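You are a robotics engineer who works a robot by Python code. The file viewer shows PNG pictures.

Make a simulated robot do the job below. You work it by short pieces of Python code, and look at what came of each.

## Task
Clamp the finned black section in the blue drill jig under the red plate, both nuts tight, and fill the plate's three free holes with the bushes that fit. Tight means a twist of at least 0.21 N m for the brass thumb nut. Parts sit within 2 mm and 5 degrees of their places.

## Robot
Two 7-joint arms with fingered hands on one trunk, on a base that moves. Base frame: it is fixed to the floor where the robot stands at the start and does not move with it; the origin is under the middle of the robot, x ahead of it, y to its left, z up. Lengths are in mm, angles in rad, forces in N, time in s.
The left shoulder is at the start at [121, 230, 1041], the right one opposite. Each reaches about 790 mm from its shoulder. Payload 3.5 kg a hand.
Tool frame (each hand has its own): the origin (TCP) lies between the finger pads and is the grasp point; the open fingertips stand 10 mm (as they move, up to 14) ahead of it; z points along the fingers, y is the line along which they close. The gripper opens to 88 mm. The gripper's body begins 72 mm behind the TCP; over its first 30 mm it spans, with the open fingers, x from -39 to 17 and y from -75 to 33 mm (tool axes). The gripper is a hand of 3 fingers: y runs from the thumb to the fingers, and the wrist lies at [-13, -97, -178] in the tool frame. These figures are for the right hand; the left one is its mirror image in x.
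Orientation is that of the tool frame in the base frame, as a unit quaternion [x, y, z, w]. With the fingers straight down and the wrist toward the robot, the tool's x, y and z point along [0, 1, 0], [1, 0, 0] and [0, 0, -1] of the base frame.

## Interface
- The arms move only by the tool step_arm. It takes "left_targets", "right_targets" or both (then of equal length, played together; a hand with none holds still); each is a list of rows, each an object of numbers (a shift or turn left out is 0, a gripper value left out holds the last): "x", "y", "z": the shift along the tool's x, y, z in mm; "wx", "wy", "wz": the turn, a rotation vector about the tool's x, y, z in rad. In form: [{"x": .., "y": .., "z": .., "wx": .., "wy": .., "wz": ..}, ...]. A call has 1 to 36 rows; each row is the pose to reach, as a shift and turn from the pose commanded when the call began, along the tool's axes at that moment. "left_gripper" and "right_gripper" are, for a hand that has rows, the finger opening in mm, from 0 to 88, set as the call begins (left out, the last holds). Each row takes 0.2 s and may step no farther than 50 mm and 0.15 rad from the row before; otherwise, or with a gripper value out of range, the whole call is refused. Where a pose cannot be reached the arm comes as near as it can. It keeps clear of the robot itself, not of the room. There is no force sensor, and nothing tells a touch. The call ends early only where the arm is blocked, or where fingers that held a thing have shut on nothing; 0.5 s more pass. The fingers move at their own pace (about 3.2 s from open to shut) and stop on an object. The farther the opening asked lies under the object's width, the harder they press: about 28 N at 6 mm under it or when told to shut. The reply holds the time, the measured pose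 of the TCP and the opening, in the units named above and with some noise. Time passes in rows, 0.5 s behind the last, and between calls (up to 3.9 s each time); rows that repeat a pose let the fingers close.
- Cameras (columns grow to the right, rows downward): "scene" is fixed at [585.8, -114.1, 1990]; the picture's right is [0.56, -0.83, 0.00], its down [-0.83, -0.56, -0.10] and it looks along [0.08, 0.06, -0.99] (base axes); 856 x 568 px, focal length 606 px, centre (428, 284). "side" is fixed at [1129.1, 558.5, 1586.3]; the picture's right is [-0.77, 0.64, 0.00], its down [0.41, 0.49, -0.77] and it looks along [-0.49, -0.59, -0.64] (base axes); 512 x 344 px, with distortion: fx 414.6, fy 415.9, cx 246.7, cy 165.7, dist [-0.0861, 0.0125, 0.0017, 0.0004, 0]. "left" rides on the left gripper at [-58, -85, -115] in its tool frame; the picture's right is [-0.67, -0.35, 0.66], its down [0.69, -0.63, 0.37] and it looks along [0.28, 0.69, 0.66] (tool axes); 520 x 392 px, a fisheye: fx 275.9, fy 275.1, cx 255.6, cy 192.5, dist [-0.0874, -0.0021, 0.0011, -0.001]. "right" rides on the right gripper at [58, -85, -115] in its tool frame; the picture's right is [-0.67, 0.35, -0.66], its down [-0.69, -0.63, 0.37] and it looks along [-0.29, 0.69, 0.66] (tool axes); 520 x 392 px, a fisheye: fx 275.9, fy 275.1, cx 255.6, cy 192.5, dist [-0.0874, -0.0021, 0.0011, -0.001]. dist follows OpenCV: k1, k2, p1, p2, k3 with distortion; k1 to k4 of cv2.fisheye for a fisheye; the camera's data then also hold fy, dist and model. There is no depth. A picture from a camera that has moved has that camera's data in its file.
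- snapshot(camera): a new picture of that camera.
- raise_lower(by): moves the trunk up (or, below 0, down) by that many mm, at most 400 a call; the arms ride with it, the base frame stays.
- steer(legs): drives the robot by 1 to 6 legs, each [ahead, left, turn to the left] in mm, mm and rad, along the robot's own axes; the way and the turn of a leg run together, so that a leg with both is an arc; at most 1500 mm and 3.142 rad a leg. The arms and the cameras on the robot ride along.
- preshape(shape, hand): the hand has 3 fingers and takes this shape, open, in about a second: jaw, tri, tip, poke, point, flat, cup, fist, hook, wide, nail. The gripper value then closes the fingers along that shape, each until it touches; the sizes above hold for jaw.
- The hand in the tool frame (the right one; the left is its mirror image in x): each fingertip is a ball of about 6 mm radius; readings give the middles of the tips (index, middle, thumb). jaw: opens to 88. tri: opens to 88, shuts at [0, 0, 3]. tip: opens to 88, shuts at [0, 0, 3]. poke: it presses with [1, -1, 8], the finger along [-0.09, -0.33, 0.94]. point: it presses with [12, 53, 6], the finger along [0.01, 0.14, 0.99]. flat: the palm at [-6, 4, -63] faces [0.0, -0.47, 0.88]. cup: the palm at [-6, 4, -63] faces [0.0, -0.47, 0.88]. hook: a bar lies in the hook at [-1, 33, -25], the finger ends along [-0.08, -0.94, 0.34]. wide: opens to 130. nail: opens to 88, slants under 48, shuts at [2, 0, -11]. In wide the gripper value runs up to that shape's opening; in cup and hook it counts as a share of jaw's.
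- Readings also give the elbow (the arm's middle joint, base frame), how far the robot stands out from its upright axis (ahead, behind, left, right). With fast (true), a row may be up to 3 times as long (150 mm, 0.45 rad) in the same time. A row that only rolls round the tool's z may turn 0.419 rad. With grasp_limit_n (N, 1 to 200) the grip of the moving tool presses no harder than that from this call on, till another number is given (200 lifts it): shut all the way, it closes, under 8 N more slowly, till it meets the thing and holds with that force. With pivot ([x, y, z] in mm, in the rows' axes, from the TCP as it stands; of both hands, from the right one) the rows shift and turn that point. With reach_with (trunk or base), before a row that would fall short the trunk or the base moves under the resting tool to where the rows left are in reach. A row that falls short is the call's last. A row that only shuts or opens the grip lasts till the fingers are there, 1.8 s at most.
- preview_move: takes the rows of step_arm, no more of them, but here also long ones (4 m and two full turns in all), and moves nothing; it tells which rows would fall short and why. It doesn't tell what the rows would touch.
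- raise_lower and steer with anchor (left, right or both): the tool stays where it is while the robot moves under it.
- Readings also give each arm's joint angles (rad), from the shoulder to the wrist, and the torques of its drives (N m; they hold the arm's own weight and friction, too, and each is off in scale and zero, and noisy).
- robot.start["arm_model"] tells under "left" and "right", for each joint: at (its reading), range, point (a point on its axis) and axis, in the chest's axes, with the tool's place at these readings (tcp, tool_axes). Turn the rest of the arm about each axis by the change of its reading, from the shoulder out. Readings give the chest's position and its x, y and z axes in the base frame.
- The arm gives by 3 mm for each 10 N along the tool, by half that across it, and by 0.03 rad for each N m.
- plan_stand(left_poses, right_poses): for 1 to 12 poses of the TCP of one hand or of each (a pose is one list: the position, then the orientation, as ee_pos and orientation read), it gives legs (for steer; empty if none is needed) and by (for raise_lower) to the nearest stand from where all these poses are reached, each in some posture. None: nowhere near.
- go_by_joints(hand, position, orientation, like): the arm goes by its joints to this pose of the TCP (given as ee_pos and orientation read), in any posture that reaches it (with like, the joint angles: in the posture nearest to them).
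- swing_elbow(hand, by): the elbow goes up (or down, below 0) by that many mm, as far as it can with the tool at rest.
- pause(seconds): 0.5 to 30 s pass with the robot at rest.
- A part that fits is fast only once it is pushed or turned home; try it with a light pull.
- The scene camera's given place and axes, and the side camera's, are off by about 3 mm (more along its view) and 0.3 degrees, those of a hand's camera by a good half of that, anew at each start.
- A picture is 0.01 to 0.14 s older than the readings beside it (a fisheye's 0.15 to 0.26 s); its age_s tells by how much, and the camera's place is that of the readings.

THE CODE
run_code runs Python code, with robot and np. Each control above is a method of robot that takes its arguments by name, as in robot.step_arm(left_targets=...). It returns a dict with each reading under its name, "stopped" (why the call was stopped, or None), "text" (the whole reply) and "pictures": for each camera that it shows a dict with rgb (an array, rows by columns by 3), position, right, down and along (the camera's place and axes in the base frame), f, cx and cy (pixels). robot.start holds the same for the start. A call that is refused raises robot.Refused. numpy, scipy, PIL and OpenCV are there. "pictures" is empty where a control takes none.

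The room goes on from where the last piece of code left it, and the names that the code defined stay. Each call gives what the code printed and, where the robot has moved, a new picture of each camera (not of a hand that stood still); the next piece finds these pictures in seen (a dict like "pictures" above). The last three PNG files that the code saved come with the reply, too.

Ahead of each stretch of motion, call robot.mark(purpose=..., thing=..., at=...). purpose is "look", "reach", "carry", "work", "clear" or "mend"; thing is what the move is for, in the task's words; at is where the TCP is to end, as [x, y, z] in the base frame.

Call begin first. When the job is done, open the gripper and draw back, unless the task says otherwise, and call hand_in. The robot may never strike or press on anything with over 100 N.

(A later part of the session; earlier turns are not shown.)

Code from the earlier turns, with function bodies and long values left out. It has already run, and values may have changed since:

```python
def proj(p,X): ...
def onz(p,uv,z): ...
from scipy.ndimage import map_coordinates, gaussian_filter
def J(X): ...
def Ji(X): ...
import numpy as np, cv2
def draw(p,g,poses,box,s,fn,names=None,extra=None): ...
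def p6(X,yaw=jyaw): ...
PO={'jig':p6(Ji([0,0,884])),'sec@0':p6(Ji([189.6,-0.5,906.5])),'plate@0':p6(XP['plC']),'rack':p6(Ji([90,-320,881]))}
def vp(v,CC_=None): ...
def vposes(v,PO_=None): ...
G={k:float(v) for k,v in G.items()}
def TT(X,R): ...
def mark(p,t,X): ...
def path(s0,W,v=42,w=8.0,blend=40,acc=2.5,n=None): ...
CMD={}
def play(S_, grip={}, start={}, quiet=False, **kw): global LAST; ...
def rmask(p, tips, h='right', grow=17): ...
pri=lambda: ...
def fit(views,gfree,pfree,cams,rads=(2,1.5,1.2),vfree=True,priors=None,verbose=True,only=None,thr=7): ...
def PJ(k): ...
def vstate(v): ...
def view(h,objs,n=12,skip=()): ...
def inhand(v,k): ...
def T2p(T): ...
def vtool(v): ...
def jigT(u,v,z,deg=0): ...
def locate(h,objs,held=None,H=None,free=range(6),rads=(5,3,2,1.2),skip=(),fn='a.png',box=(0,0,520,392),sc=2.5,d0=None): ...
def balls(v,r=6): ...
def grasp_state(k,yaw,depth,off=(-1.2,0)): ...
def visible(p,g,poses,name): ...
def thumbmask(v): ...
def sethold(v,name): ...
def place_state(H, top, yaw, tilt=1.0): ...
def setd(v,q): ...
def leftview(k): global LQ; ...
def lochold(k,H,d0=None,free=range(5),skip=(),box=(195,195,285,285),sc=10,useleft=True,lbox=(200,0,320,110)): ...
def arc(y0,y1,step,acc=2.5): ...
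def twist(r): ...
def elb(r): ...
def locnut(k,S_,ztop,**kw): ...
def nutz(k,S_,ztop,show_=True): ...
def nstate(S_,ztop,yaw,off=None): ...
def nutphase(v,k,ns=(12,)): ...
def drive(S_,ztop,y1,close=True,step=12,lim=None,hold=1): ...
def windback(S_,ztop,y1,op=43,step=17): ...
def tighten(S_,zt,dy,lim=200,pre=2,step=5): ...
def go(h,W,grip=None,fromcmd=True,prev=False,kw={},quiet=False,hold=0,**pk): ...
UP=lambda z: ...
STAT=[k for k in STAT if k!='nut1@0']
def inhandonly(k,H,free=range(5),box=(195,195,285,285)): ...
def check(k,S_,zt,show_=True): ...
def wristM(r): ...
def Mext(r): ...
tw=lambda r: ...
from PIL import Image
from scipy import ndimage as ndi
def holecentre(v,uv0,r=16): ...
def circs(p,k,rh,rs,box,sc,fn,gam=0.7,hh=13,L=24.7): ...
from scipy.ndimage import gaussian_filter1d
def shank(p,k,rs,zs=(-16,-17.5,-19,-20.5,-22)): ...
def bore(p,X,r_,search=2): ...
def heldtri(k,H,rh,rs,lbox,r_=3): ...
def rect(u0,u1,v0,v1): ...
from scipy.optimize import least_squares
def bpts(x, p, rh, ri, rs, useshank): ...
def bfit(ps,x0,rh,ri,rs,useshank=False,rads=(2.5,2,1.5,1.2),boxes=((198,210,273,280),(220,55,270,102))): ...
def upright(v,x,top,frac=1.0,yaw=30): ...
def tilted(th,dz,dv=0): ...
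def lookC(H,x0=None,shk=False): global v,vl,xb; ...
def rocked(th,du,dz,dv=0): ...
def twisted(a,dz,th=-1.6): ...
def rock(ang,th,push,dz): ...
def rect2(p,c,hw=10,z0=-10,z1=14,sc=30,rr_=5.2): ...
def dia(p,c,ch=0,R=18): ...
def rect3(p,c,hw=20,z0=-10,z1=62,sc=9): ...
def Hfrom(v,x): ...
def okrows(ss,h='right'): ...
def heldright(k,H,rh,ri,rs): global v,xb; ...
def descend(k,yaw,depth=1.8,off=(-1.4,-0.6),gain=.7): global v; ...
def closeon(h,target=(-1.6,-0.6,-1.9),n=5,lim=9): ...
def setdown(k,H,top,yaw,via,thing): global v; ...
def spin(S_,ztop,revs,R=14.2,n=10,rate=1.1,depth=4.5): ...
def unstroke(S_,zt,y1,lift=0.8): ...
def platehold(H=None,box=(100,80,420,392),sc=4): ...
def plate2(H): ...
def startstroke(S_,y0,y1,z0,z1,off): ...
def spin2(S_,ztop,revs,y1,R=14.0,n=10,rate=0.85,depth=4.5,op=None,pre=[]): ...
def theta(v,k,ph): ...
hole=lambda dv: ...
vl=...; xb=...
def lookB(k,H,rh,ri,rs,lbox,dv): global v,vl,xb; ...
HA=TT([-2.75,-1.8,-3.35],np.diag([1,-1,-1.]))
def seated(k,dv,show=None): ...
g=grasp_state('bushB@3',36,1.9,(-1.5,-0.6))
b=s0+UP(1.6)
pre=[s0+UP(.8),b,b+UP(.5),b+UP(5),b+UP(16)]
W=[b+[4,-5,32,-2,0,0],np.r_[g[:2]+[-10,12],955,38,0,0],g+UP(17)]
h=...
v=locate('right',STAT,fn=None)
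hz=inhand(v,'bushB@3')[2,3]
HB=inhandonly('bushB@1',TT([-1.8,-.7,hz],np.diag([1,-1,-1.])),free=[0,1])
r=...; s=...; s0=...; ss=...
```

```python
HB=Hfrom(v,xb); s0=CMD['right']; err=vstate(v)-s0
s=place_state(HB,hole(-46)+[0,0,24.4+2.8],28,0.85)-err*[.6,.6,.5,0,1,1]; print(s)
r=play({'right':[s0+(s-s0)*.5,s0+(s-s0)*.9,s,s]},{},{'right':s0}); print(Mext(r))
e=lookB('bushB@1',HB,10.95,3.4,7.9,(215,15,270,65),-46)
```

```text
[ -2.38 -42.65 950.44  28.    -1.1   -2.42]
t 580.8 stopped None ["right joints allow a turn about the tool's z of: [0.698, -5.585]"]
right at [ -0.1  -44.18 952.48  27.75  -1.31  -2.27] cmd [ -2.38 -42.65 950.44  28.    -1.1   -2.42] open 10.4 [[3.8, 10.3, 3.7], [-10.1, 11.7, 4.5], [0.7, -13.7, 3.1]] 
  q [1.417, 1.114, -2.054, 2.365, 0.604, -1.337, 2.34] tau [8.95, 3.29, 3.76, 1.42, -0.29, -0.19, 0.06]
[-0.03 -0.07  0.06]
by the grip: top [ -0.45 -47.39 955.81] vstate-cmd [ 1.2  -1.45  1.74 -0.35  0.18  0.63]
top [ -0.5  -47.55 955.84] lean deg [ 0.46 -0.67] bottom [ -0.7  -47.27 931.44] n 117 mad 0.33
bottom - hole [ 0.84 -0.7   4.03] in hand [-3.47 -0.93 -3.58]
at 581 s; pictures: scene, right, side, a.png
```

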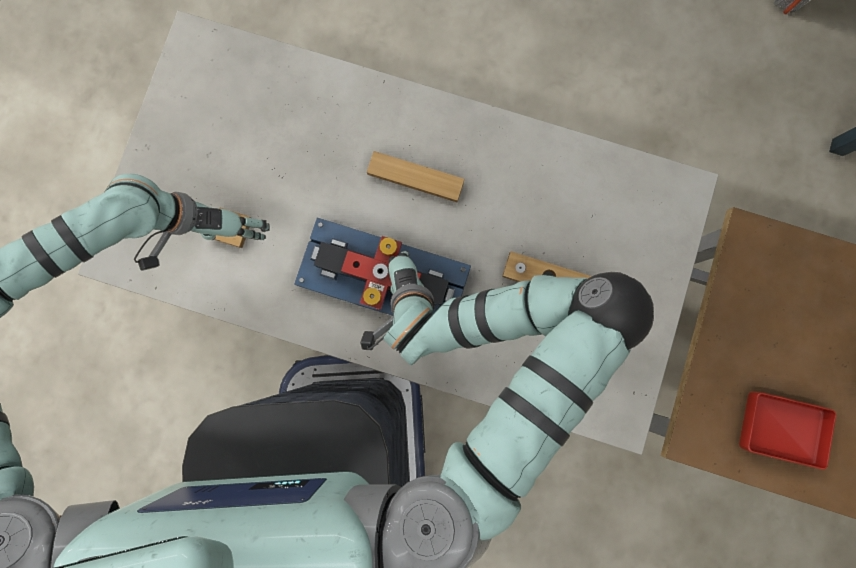

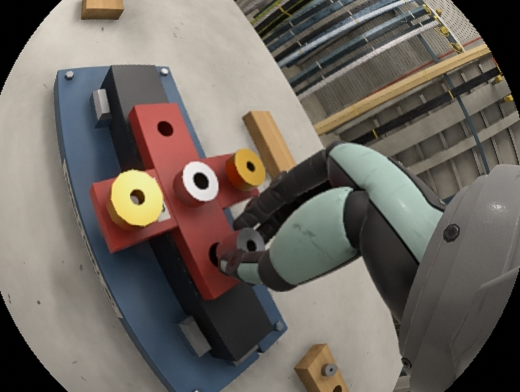

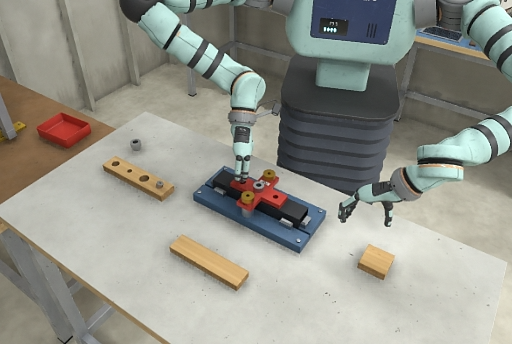

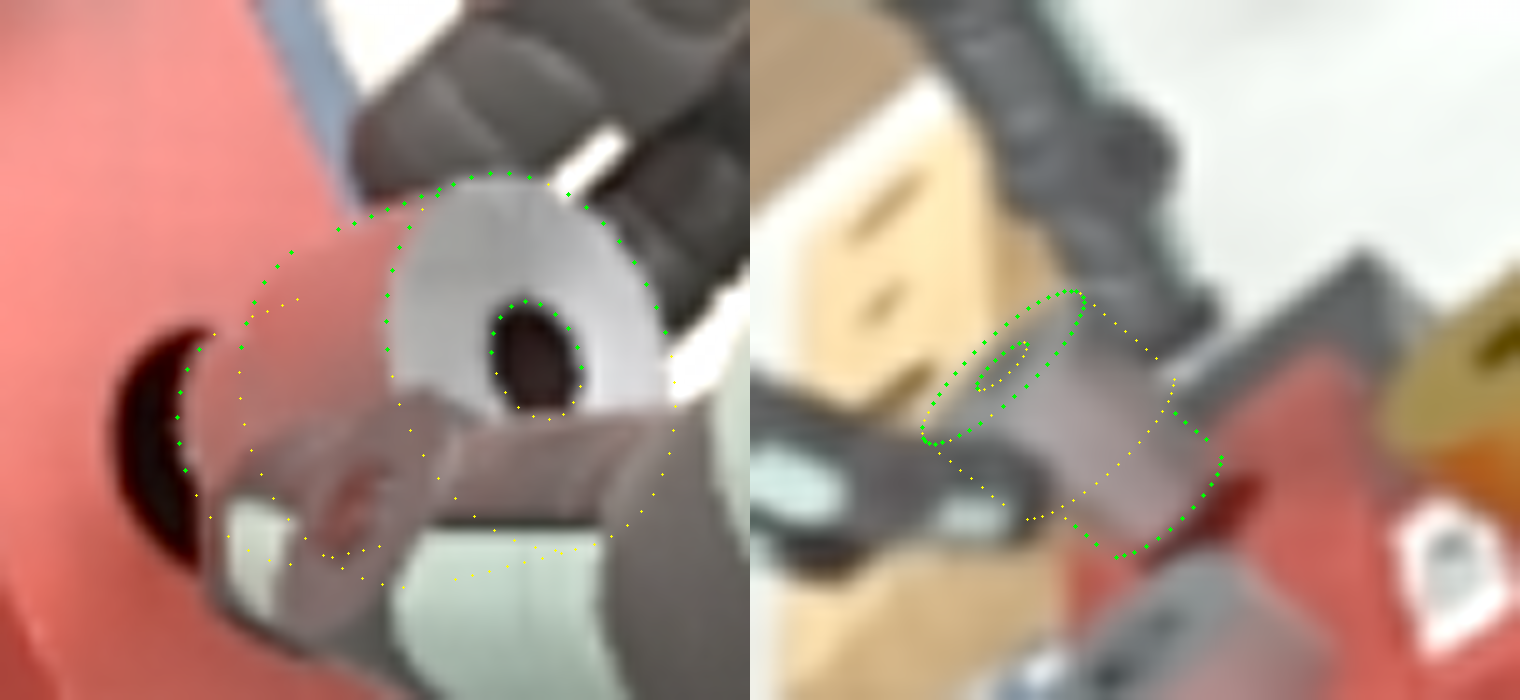

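```python
s0=CMD['right']; s=s0+[-0.65,0.5,0,0,0,0]
r=play({'right':[s+UP(z) for z in (-1,-2.6,-4.2,-6,-7.5,-7.8)]},{},{'right':s0}); print(Mext(r))
e=lookB('bushB@1',HB,10.95,3.4,7.9,(220,20,275,70),-46)
```

```text
t 582.1 stopped None ["right joints allow a turn about the tool's z of: [0.698, -5.585]"]
right at [ -3.66 -43.4  942.51  27.71  -1.37  -2.17] cmd [ -3.03 -42.15 942.64  28.    -1.1   -2.42] open 10.2 [[5.3, 11.5, 4.5], [-9.0, 11.8, 4.1], [0.7, -13.7, 3.1]] 
  q [1.389, 1.094, -2.053, 2.346, 0.585, -1.344, 2.351] tau [9.12, 3.64, 3.66, 1.3, -0.36, -0.1, 0.02]
[-0.02  0.05 -0.07]
by the grip: top [ -2.45 -46.42 947.74] vstate-cmd [ 0.15 -1.39  1.45 -0.35 -0.13  0.19]
top [ -2.02 -46.68 947.36] lean deg [-0.35 -0.79] bottom [ -1.87 -46.34 922.96] n 104 mad 0.27
bottom - hole [-0.33  0.23 -4.46] in hand [-3.3  -0.61 -3.17]
at 582 s; pictures: scene, right, side, a.png
```

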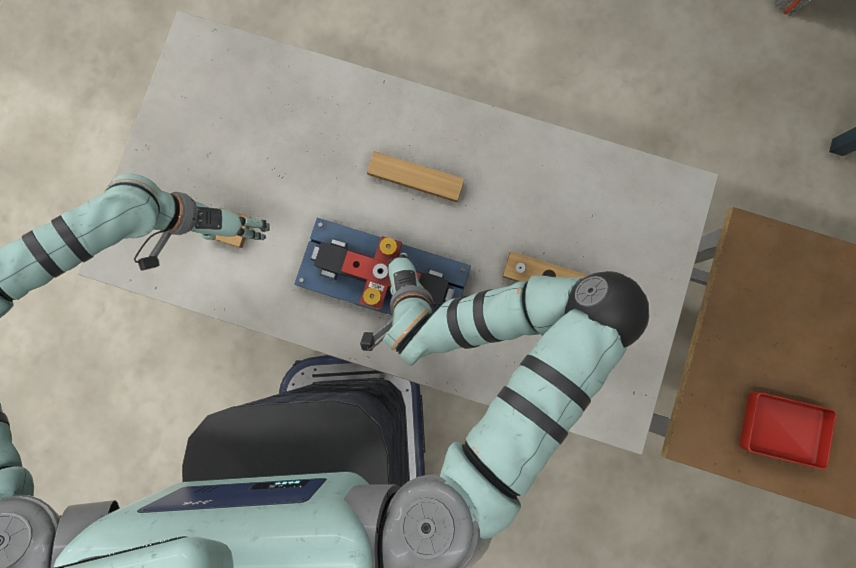

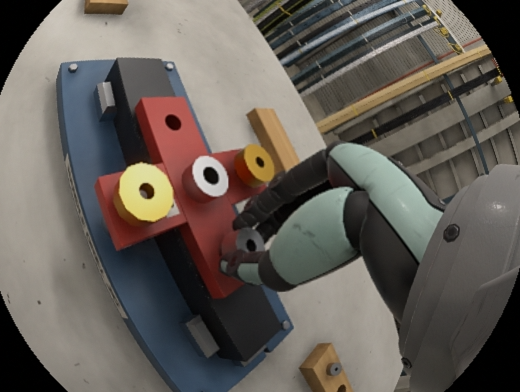

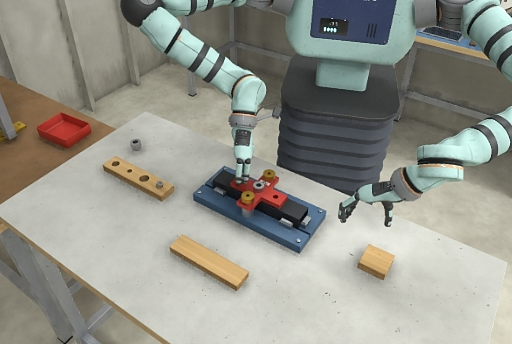

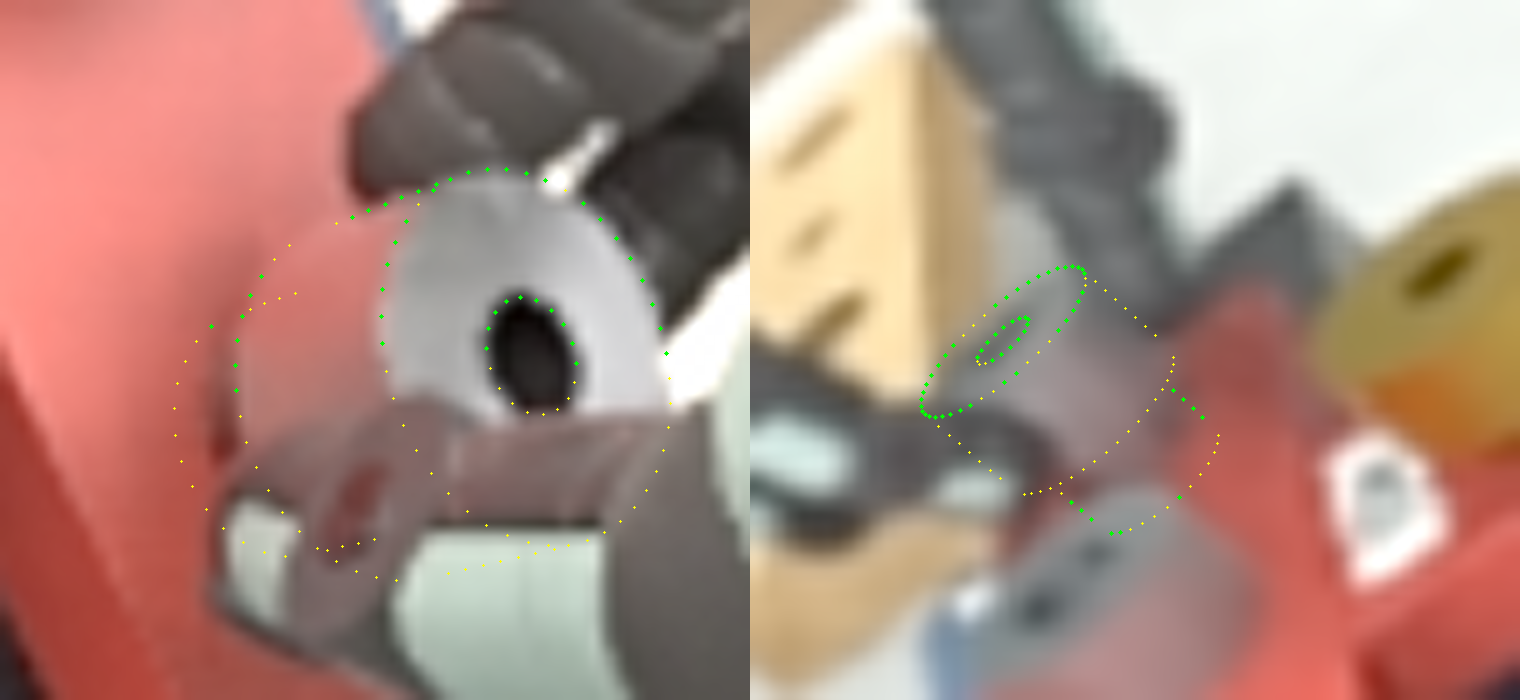

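```python
s0=CMD['right']; s=s0+[0.3,0,0,0,0,0]
r=play({'right':[s+UP(z) for z in (-1.5,-4.2,-6.5,-7.6,-7.8)]},{},{'right':s0}); print(Mext(r))
z=seated('bushB@2',-46)
if z<941.2:
    s0=CMD['right']; PO['bushB@2']=p6(Ji([*hole(-46)[:2],940.5]))
    g=grasp_state('bushC@3',26,1.9,(-1.5,-0.6)); b=s0+UP(1.6)
    pre=[s0+UP(.8),b,b+UP(.5),b+UP(5),b+UP(16)]
    W=[np.r_[b[:3]+[4,-8,29],28,0,0],np.r_[g[:2]+[-6,12],955,26,0,0],g+UP(17)]
    ss=pre+list(path(pre[-1],W,blend=25)); ss.append(ss[-1]); print(np.round(ss)[4:])
    if okrows(ss):
        mark('reach','bush for the left hole',Ji(g[:3]))
        r=play({'right':ss},{'right':32},{'right':s0}); STAT.append('bushB@2')
        v=locate('right',STAT,fn=None); sethold(v,'bushC'); p=vp(v); PO['bushC@3'][:3]=onz(p,holecentre(v,proj(p,PO['bushC@3'][:3])[0]),PO['bushC@3'][2])
        fit([v],[],{'bushC@3':[0,1]},[],rads=(2,1.5,1.2),thr=4); print(inhand(v,'bushC@3')[:3,3])
        draw(vp(v),G,vposes(v),(100,130,330,350),5,'a.png',extra=balls(v))
```

```text
t 583.4 stopped None ["right joints allow a turn about the tool's z of: [0.698, -5.585]"]
right at [ -2.3  -43.07 938.04  27.76  -1.36  -2.14] cmd [ -2.73 -42.15 934.84  28.    -1.1   -2.42] open 10.3 [[5.3, 11.5, 4.5], [-9.0, 11.8, 4.1], [0.8, -14.4, 3.5]] 
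  q [1.396, 1.08, -2.072, 2.33, 0.572, -1.33, 2.365] tau [7.63, 3.91, 1.84, 0.54, 0.06, 0.14, -0.06]
[ 0.5  -0.05 -0.1 ]
bushB@2 top on the hole axis [ -1.54 -46.57 942.04]
at 583 s; pictures: scene, right, side, b.png
```

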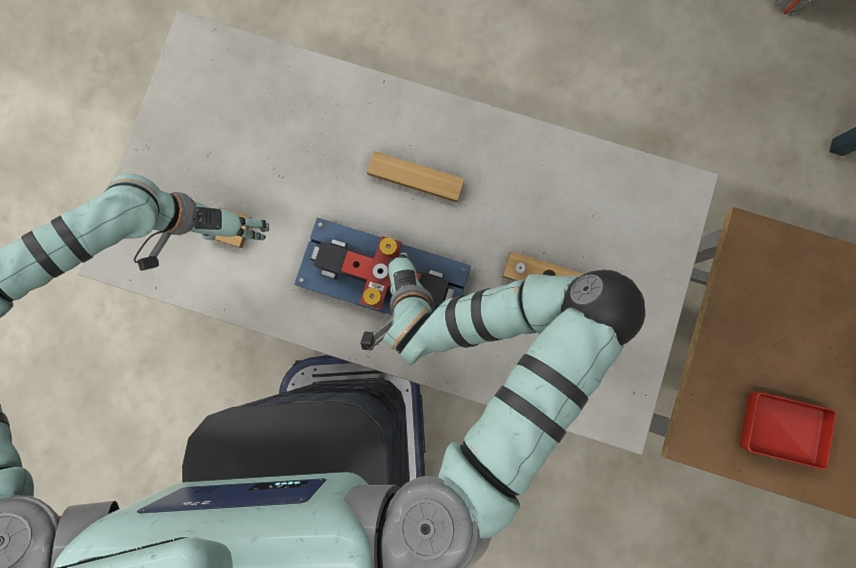

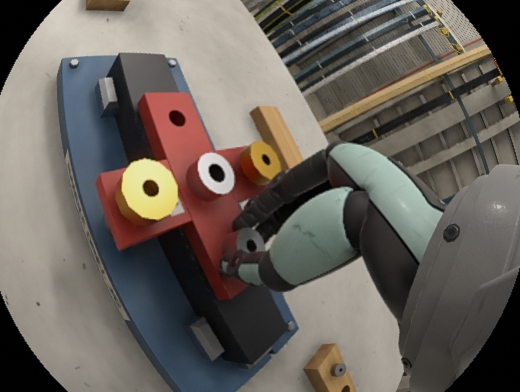

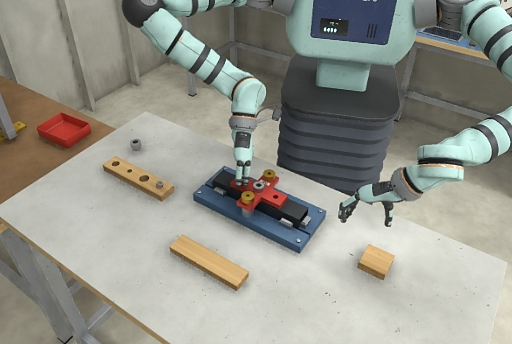

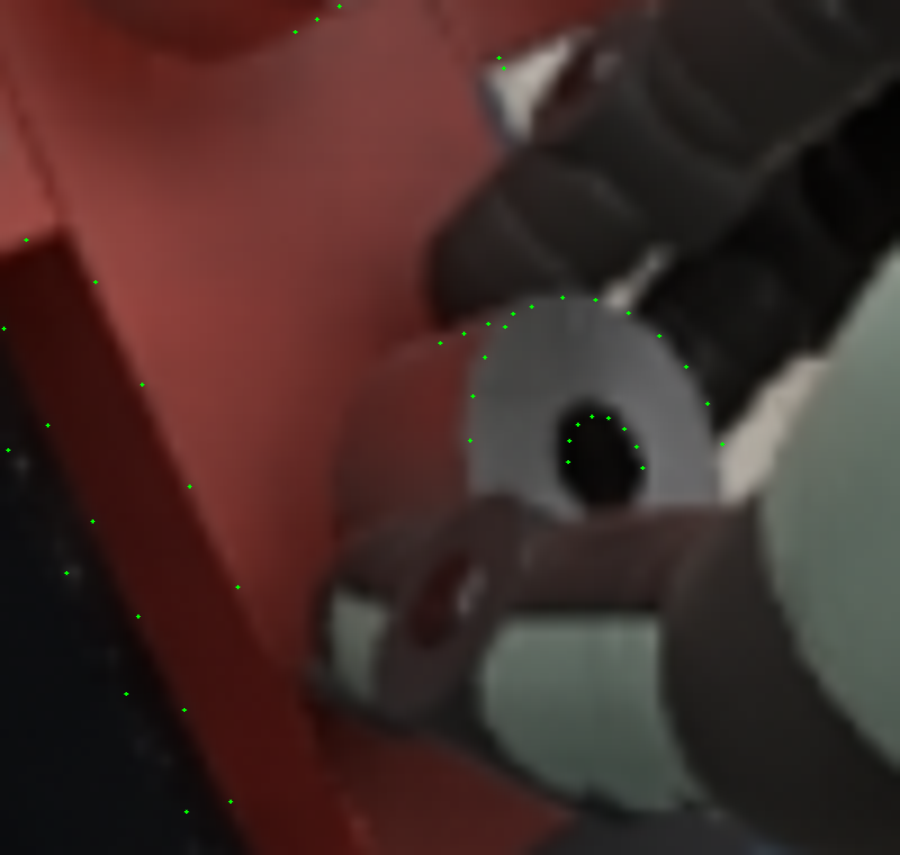

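```python
s0=CMD['right']
r=play({'right':[s0+UP(-1.0),s0+UP(-1.5),s0+UP(-1.5)]},{},{'right':s0}); print(Mext(r))
z=seated('bushB@2',-46)
e=lookB('bushB@1',HB,10.95,3.4,7.9,(225,25,280,75),-46)
```

```text
t 584.1 stopped None ["right joints allow a turn about the tool's z of: [0.698, -5.585]"]
right at [ -2.38 -43.27 937.93  27.8   -1.38  -2.07] cmd [ -2.73 -42.15 933.34  28.    -1.1   -2.42] open 11.3 [[5.3, 11.5, 4.5], [-9.4, 12.4, 3.1], [-0.2, -13.9, 3.2]] 
  q [1.396, 1.082, -2.072, 2.328, 0.572, -1.326, 2.361] tau [7.29, 3.58, 1.41, 0.37, 0.16, 0.2, -0.05]
[ 0.61 -0.06 -0.08]
bushB@2 top on the hole axis [ -1.54 -46.57 941.89]
by the grip: top [ -0.96 -46.18 941.42] vstate-cmd [ 0.66 -0.95  4.43 -0.33 -0.2   0.34]
top [ -1.12 -46.29 941.41] lean deg [ 0.08 -0.13] bottom [ -1.15 -46.23 917.01] n 97 mad 0.22
bottom - hole [  0.39   0.34 -10.4 ] in hand [-3.39 -0.56 -3.54]
at 584 s; pictures: scene, side, b.png, a.png
```

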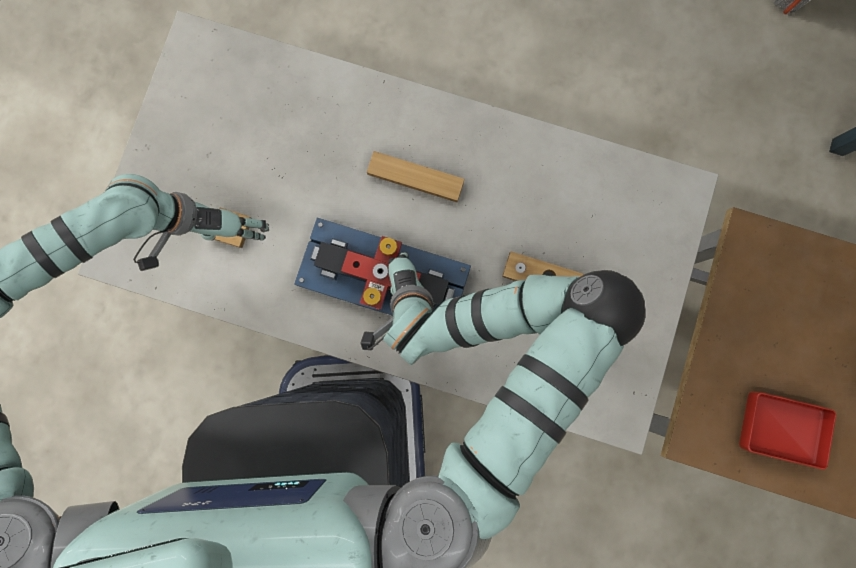

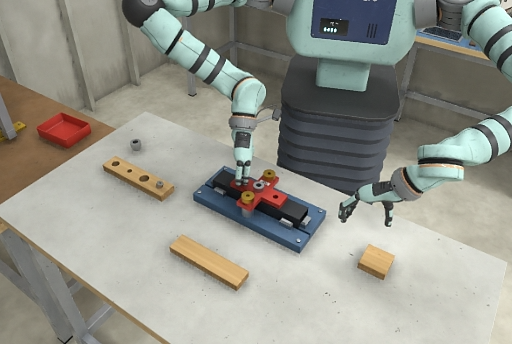

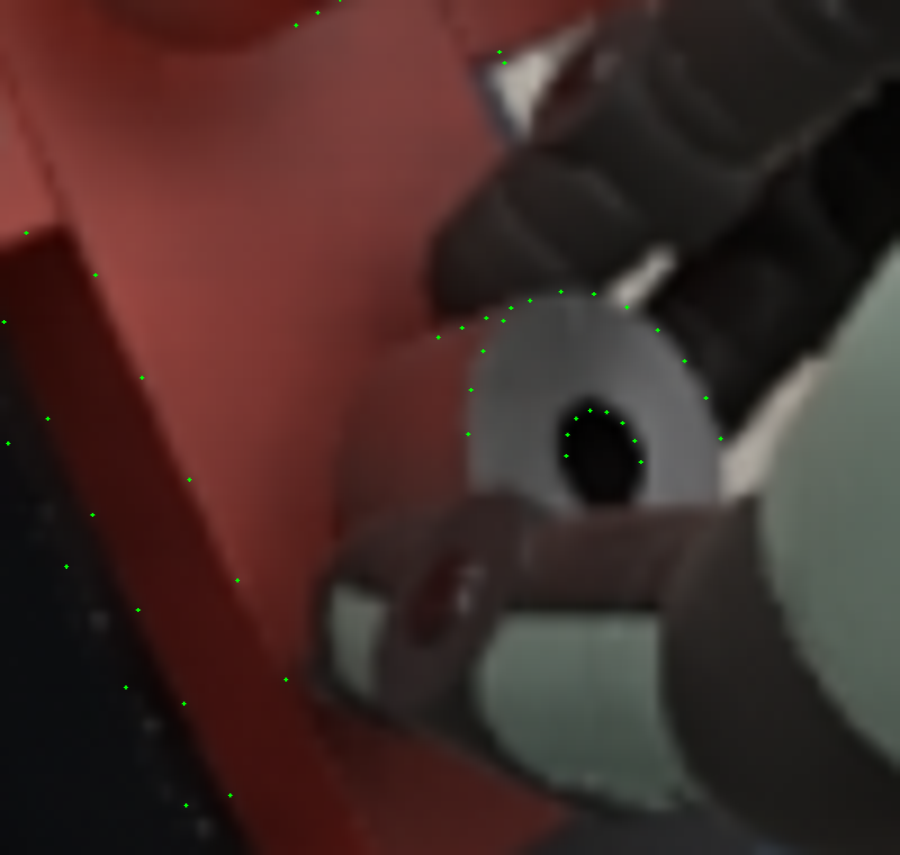

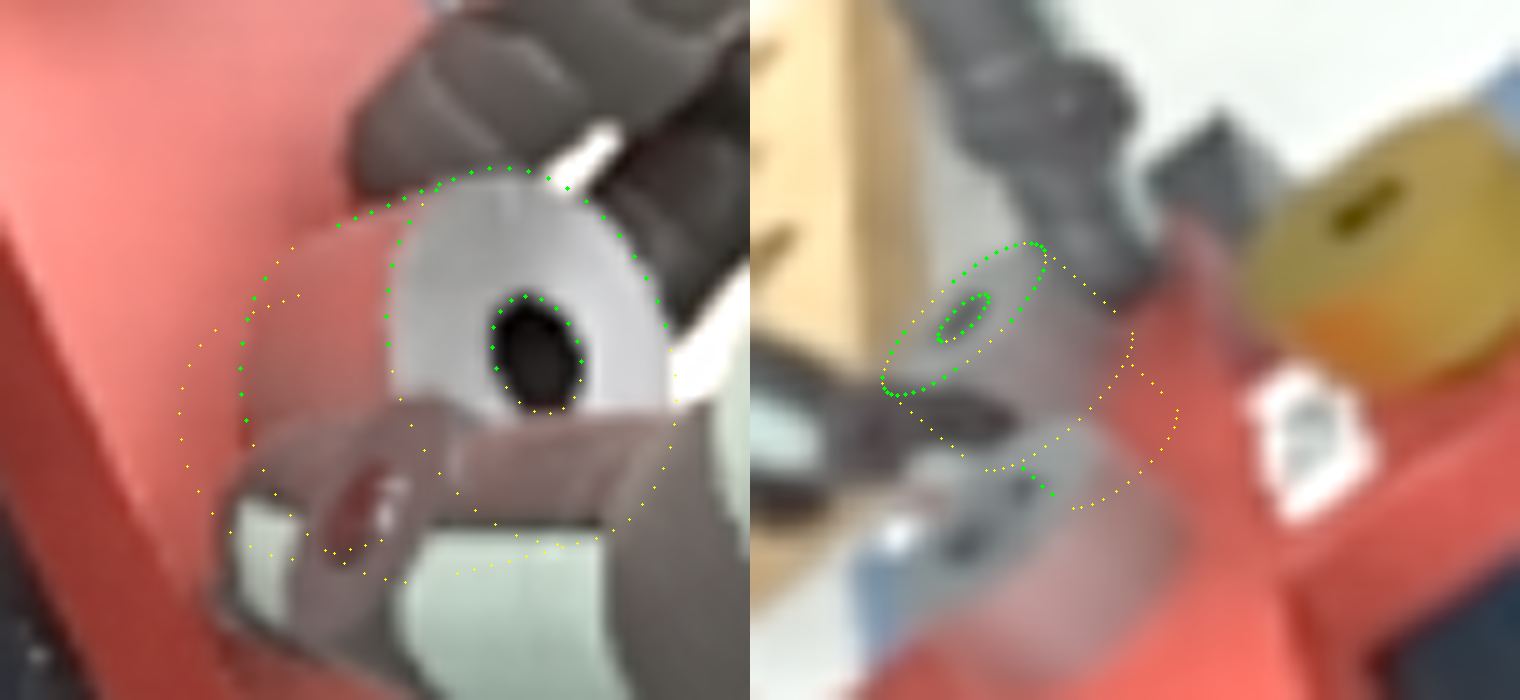

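```python
s0=CMD['right']; b=s0+UP(3.6); mark('clear','bush for the right hole',Ji([0,-48,962]))
ss=[s0+UP(2),b,b+UP(.5),b+UP(5),b+UP(16),np.r_[b[:3]+[2,-4,25],28,-.5,-1]]
r=play({'right':ss},{'right':32},{'right':s0})
PO['bushB@2']=p6(Ji([*hole(-46)[:2],940.5]))
def twocam(k,rh,ri,rs,lbox):
    p=vp(v); u=proj(p,PO[k][:3]-[0,0,5])[0].astype(int); p['tmask']=thumbmask(v)
    return bfit([p,vp(vl)],np.r_[PJ(k)[:3],0,0.],rh,ri,rs,boxes=((u[0]-38,u[1]-35,u[0]+37,u[1]+35),lbox))
v=locate('right',STAT,fn=None); sethold(v,'none'); vl=leftview('bushB@2')
twocam('bushA@2',12.9,5.3,9.9,(215,35,270,85)); twocam('bushB@2',10.95,3.4,7.9,(225,25,280,75))
```

```text
t 585.7 stopped None ["right joints allow a turn about the tool's z of: [0.698, -5.585]"]
right at [ -0.31 -48.78 962.63  27.71  -0.56  -0.98] cmd [ -0.73 -46.15 961.94  28.    -0.5   -1.  ] open 30.3 [[5.4, 21.4, 4.8], [-9.4, 20.5, 2.7], [0.0, -22.8, 3.0]] 
  q [1.456, 1.161, -2.061, 2.384, 0.62, -1.274, 2.302] tau [9.12, 3.12, 3.63, 0.86, -0.26, -0.06, 0.02]
n 399 mad px 0.229 [0.23]
 d right [-3.   -1.99  1.38  0.73 -3.53  3.07] in J [-0.32  3.16 -2.18]
vstate [ -0.28 -46.   960.82  27.72  -0.76  -1.16] cmd [ -0.73 -46.15 961.94  28.    -0.5   -1.  ]
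top [ -1.05  -0.44 940.41] lean deg [-0.92 -0.23] bottom [ -0.65  -0.34 916.01] n 143 mad 0.13
top [ -0.87 -46.26 940.4 ] lean deg [0.03 0.96] bottom [ -0.88 -46.67 916.  ] n 121 mad 0.20
at 586 s; pictures: scene, right, side, a.png
```

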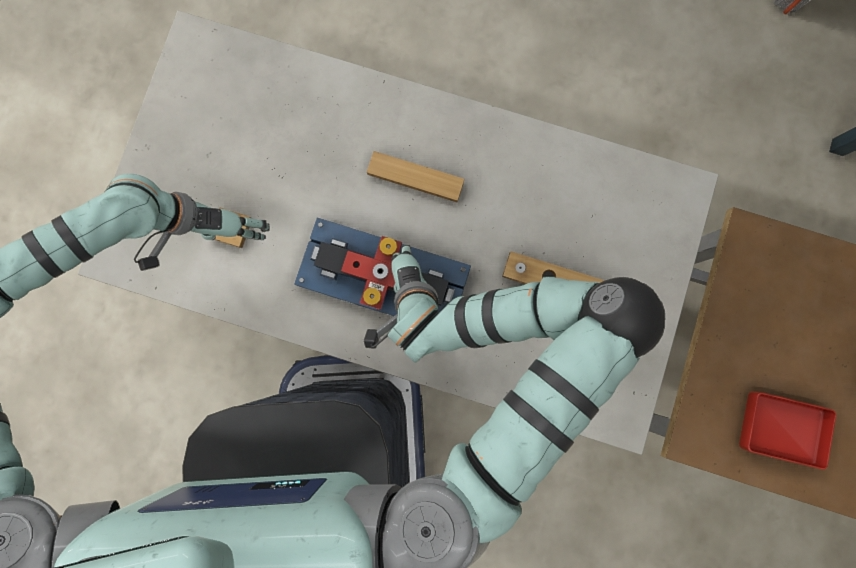

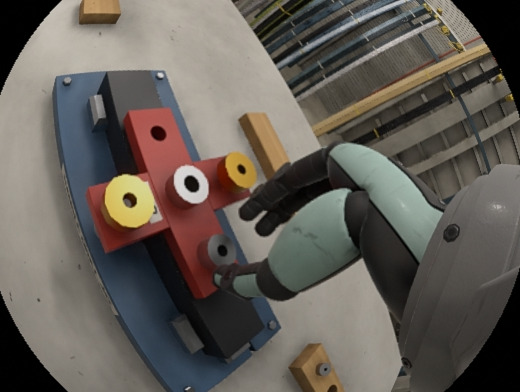

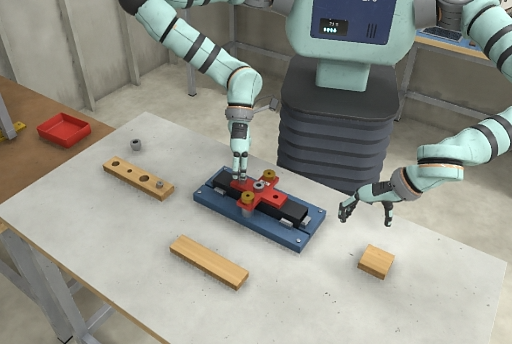

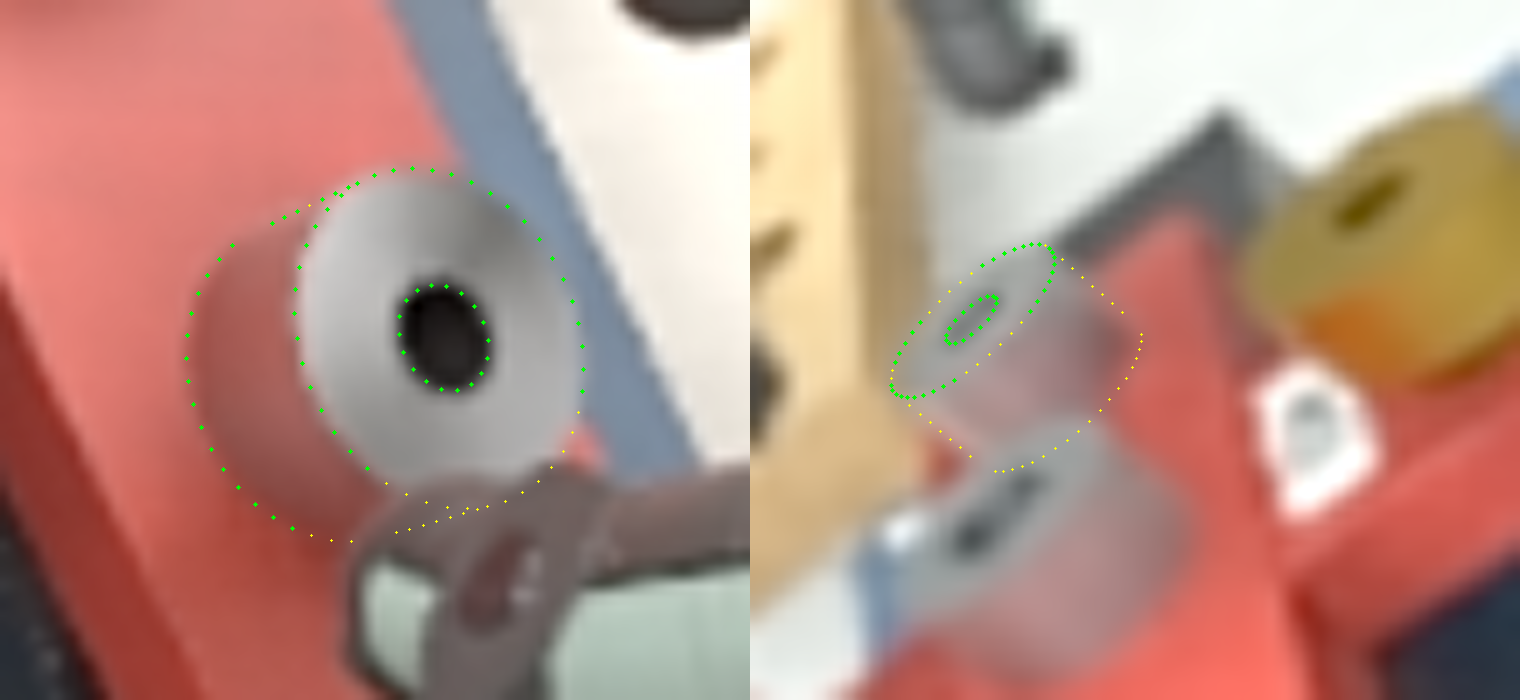

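```python
s0=CMD['right']; STAT.append('bushB@2')
g=grasp_state('bushC@3',26,1.9,(-1.5,-0.6))
W=[np.r_[g[:2]+[-6,12],955,26,0,0],g+UP(17)]
ss=list(path(s0,W,blend=25)); ss.append(ss[-1]); print(np.round(ss))
if okrows(ss):
    mark('reach','bush for the left hole',Ji(g[:3]))
    r=play({'right':ss},{},{'right':s0})
    v=locate('right',STAT,fn=None); sethold(v,'bushC'); p=vp(v); PO['bushC@3'][:3]=onz(p,holecentre(v,proj(p,PO['bushC@3'][:3])[0]),PO['bushC@3'][2])
    fit([v],[],{'bushC@3':[0,1]},[],rads=(2,1.5,1.2),thr=4); print(inhand(v,'bushC@3')[:3,3])
    draw(vp(v),G,vposes(v),(100,130,330,350),5,'b.png',extra=balls(v))
    if np.linalg.norm(PJ('bushC@3')[:2]-[88.3,-239.2])<3.5:
        h=descend('bushC@3',26,1.9,(-1.5,-0.6),gain=.6); draw(vp(v),G,vposes(v),(150,160,320,330),6,'a.png',extra=balls(v))
```

```text
[[   6.  -60.  961.   28.   -0.   -1.]
 [  18.  -87.  960.   28.   -0.   -1.]
 [  34. -121.  959.   27.   -0.   -1.]
 [  49. -155.  958.   27.   -0.   -0.]
 [  65. -189.  956.   26.   -0.   -0.]
 [  80. -222.  950.   26.   -0.   -0.]
 [  86. -234.  924.   26.    0.    0.]
 [  88. -238.  910.   26.    0.    0.]
 [  88. -238.  910.   26.    0.    0.]]
every row is in reach
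t 587.9 stopped None ["right joints allow a turn about the tool's z of: [1.396, -5.236]"]
right at [  88.07 -241.61  910.85   25.99    0.01    0.28] cmd [  88.28 -237.99  909.65   26.      0.      0.  ] open 30.2 [[5.4, 21.4, 4.8], [-9.9, 22.7, 2.6], [0.0, -22.8, 3.0]] 
  q [1.18, 1.59, -2.04, 1.974, 0.079, -0.424, 1.957] tau [6.69, 5.61, 3.74, -0.41, -0.07, -0.04, 0.04]
n 91 mad px 0.128 [0.13]
 d right [ 1.57 -0.71  0.81  0.72  3.2  -2.31] in J [ 1.75 -0.04  0.74]
vstate [  89.43 -241.48  911.23   25.94    0.13    0.47] cmd [  88.28 -237.99  909.65   26.      0.      0.  ]
n 120 mad px 0.174 [0.17]
bushC@3 [  85.33 -236.86  894.55   -0.02    0.      0.  ] sd [0.15 0.14]
 d right [ 1.51 -0.73  0.85  0.53  3.12 -2.4 ] in J [1.75 0.01 0.69]
[ 5.8  -1.61 16.68]
at 588 s; pictures: scene, right, side, b.png
```

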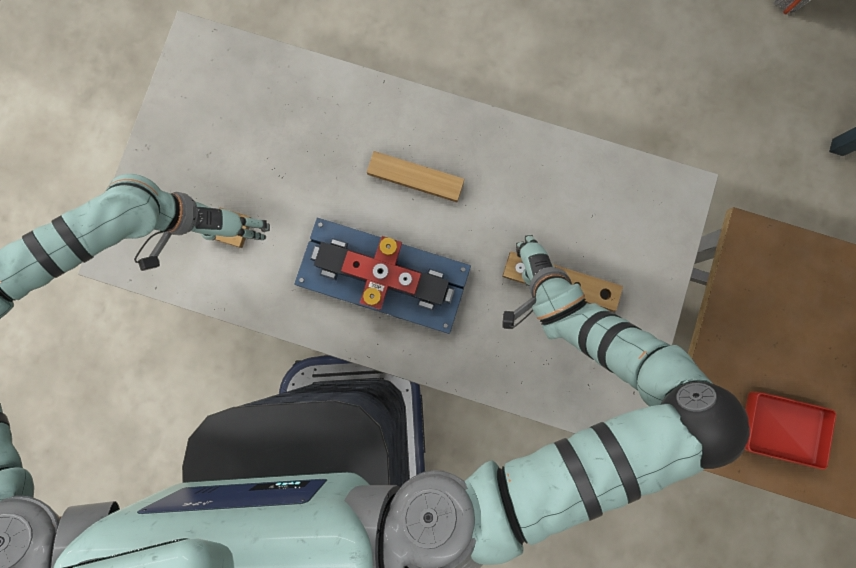

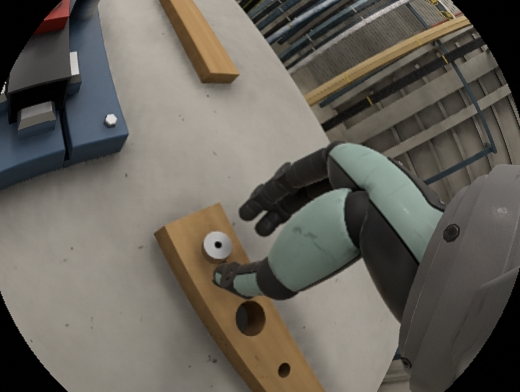

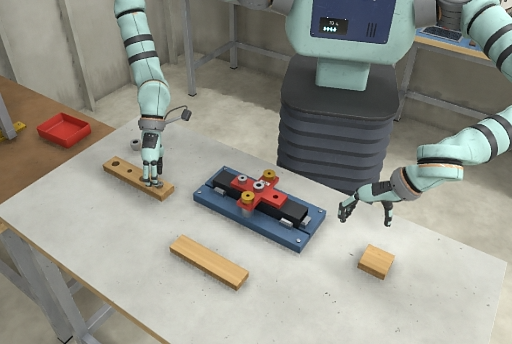

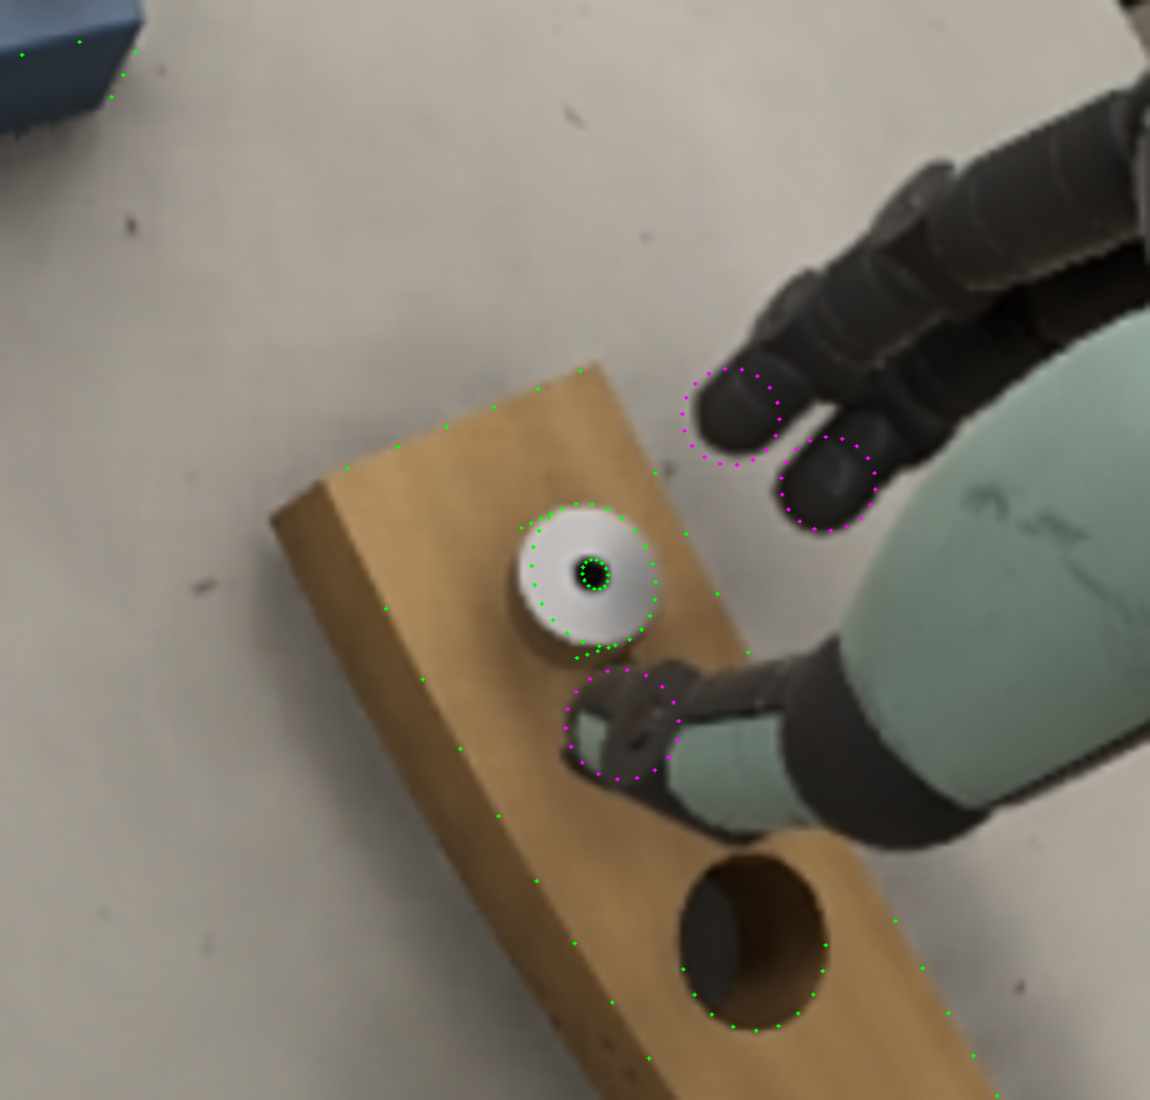

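```python
p=vp(v); u=proj(p,PO['bushC@3'][:3])[0].astype(int)
xc=bfit([p],np.r_[85.3,-237,894,-0.28,0.05],8.97,2.05,5.9,boxes=((u[0]-30,u[1]-25,u[0]+30,u[1]+25),))
xc=bfit([p],xc,8.97,2.05,5.9,rads=(1.5,1.2),boxes=((u[0]-30,u[1]-25,u[0]+30,u[1]+25),))
sv=[view(c,STAT) for c in ('scene','side')]
ims=[]
for s_ in sv:
    q=vp(s_); c=proj(q,Ji([88.3,-239.2,886]))[0].astype(int); im=q['img'][c[1]-14:c[1]+14,c[0]-14:c[0]+14]
    im=cv2.resize(im.astype(np.float32),None,fx=22,fy=22,interpolation=cv2.INTER_CUBIC).clip(0,255).astype(np.uint8)
    for uu in (proj(q,bpts(xc,q,8.97,2.05,5.9,False)[0])-(c-14)+.5)*22: cv2.circle(im,(int(uu[0]),int(uu[1])),1,(0,255,0),-1)
    ims.append(im)
vl=leftview('bushC@3'); q=vp(vl); c=proj(q,Ji([88.3,-239.2,886]))[0].astype(int); im=q['img'][c[1]-14:c[1]+14,c[0]-14:c[0]+14]
im=cv2.resize(im.astype(np.float32),None,fx=22,fy=22,interpolation=cv2.INTER_CUBIC).clip(0,255).astype(np.uint8)
for uu in (proj(q,bpts(xc,q,8.97,2.05,5.9,False)[0])-(c-14)+.5)*22: cv2.circle(im,(int(uu[0]),int(uu[1])),1,(0,255,0),-1)
Image.fromarray(np.hstack(ims+[im])).save('b.png')
```

```text
top [  87.75 -236.94  890.28] lean deg [-19.22  14.27] bottom [  95.3  -242.55  867.77] n 90 mad 0.19
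top [  87.8  -236.95  890.2 ] lean deg [-19.25  14.12] bottom [  95.37 -242.5   867.68] n 90 mad 0.18
at 588 s; pictures: a.png, b.png
```

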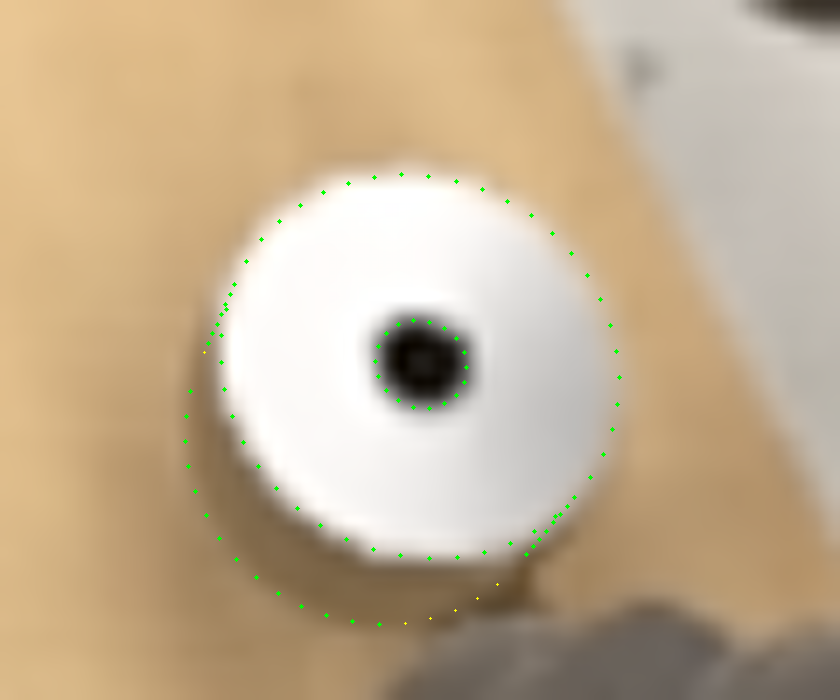

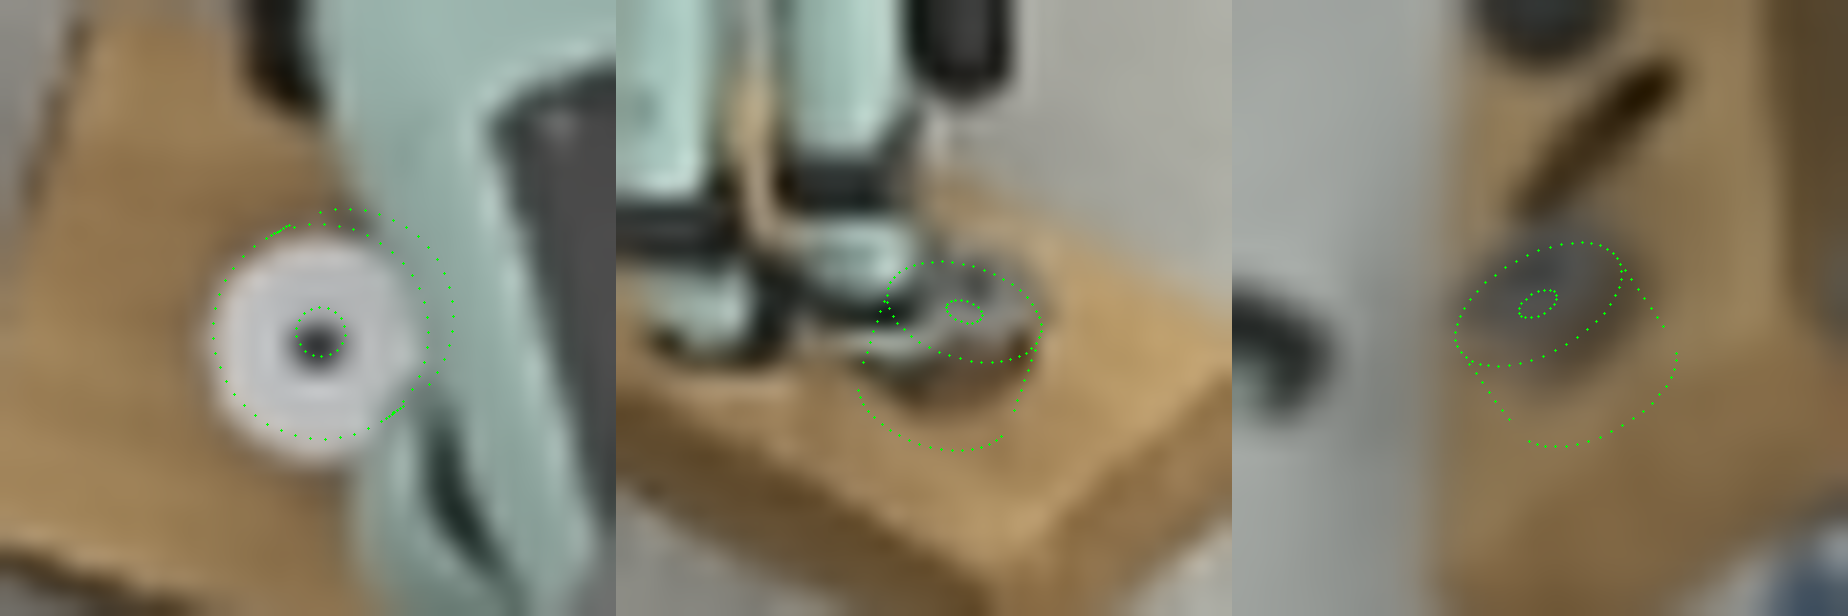

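```python
def darkc(p,X,r_=2,search=3):
    uv=proj(p,X)[0]; im=p['img'].mean(2); g_=gaussian_filter(im,.8)-gaussian_filter(im,2.0); x0,y0=np.round(uv).astype(int)
    sub=g_[y0-search:y0+search+1,x0-search:x0+search+1]; j=np.unravel_index(sub.argmin(),sub.shape); y0+=j[0]-search; x0+=j[1]-search
    sub=im[y0-r_:y0+r_+1,x0-r_:x0+r_+1]; wt=np.clip(np.percentile(sub,55)-sub,0,None)
    return np.array(ndi.center_of_mass(wt))[::-1]+[x0-r_,y0-r_]
X0=Ji([86.5,-237,892]); ps=[vp(v),vp(sv[0]),vp(sv[1]),vp(vl)]; cs=[darkc(q,X0,r_=(4 if i==0 else 2),search=2) for i,q in enumerate(ps)]
wts=[2,1.5,.7,.5]
o=least_squares(lambda X:np.concatenate([(proj(q,X)[0]-c)*w_ for q,c,w_ in zip(ps,cs,wts)]),X0); print(J(o.x),o.fun)
# the top face's outline in the right picture
p=ps[0]; c=cs[0]; im=p['img'].astype(np.float32); blue=im[...,2]
an=np.radians(np.arange(0,360,5)); rs_=np.arange(8,20,.05); q=(c+rs_[None,:,None]*np.stack([np.cos(an),np.sin(an)],1)[:,None]).astype(np.float32)
pr=cv2.remap(blue,q[...,0],q[...,1],cv2.INTER_CUBIC); j=gaussian_filter1d(pr,8,axis=1,order=1).argmin(1); E=q[np.arange(len(an)),j]
D_=np.array([onz(p,u_,890)-p['position'] for u_ in E])
def resid(x):
    n=Ji([x[3],x[4],1])-Ji([0,0,0]); C=Ji(x[:3]); t=((C-p['position'])@n)/(D_@n); P=p['position']+D_*t[:,None]
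    return np.r_[np.linalg.norm(P-C,axis=1)-x[5],(x[2]-J(o.x)[2])*3]
o2=least_squares(resid,np.r_[J(o.x),-.3,.2,9],loss='soft_l1',f_scale=.15); print(o2.x[:3],np.degrees(np.arctan(o2.x[3:5])),o2.x[5],np.std(o2.fun))
print('lean',np.degrees(np.arctan(np.hypot(*o2.x[3:5]))),'toward',np.degrees(np.arctan2(o2.x[4],o2.x[3])))
Image.fromarray(cv2.resize(np.clip(p['img'][215:275,185:250]*1.25,0,255).astype(np.uint8),None,fx=14,fy=14,interpolation=cv2.INTER_CUBIC)).save('a.png')
```

```text
[  87.38 -236.83  890.74] [-0.17  0.02  0.02 -0.66 -1.05 -1.53  0.53  0.19]
[  87.41 -236.92  890.75] [-13.8   12.18] 9.088130112799533 0.10157809949781184
lean 18.110745872127463 toward 138.68404795714258
at 588 s; pictures: a.png
```

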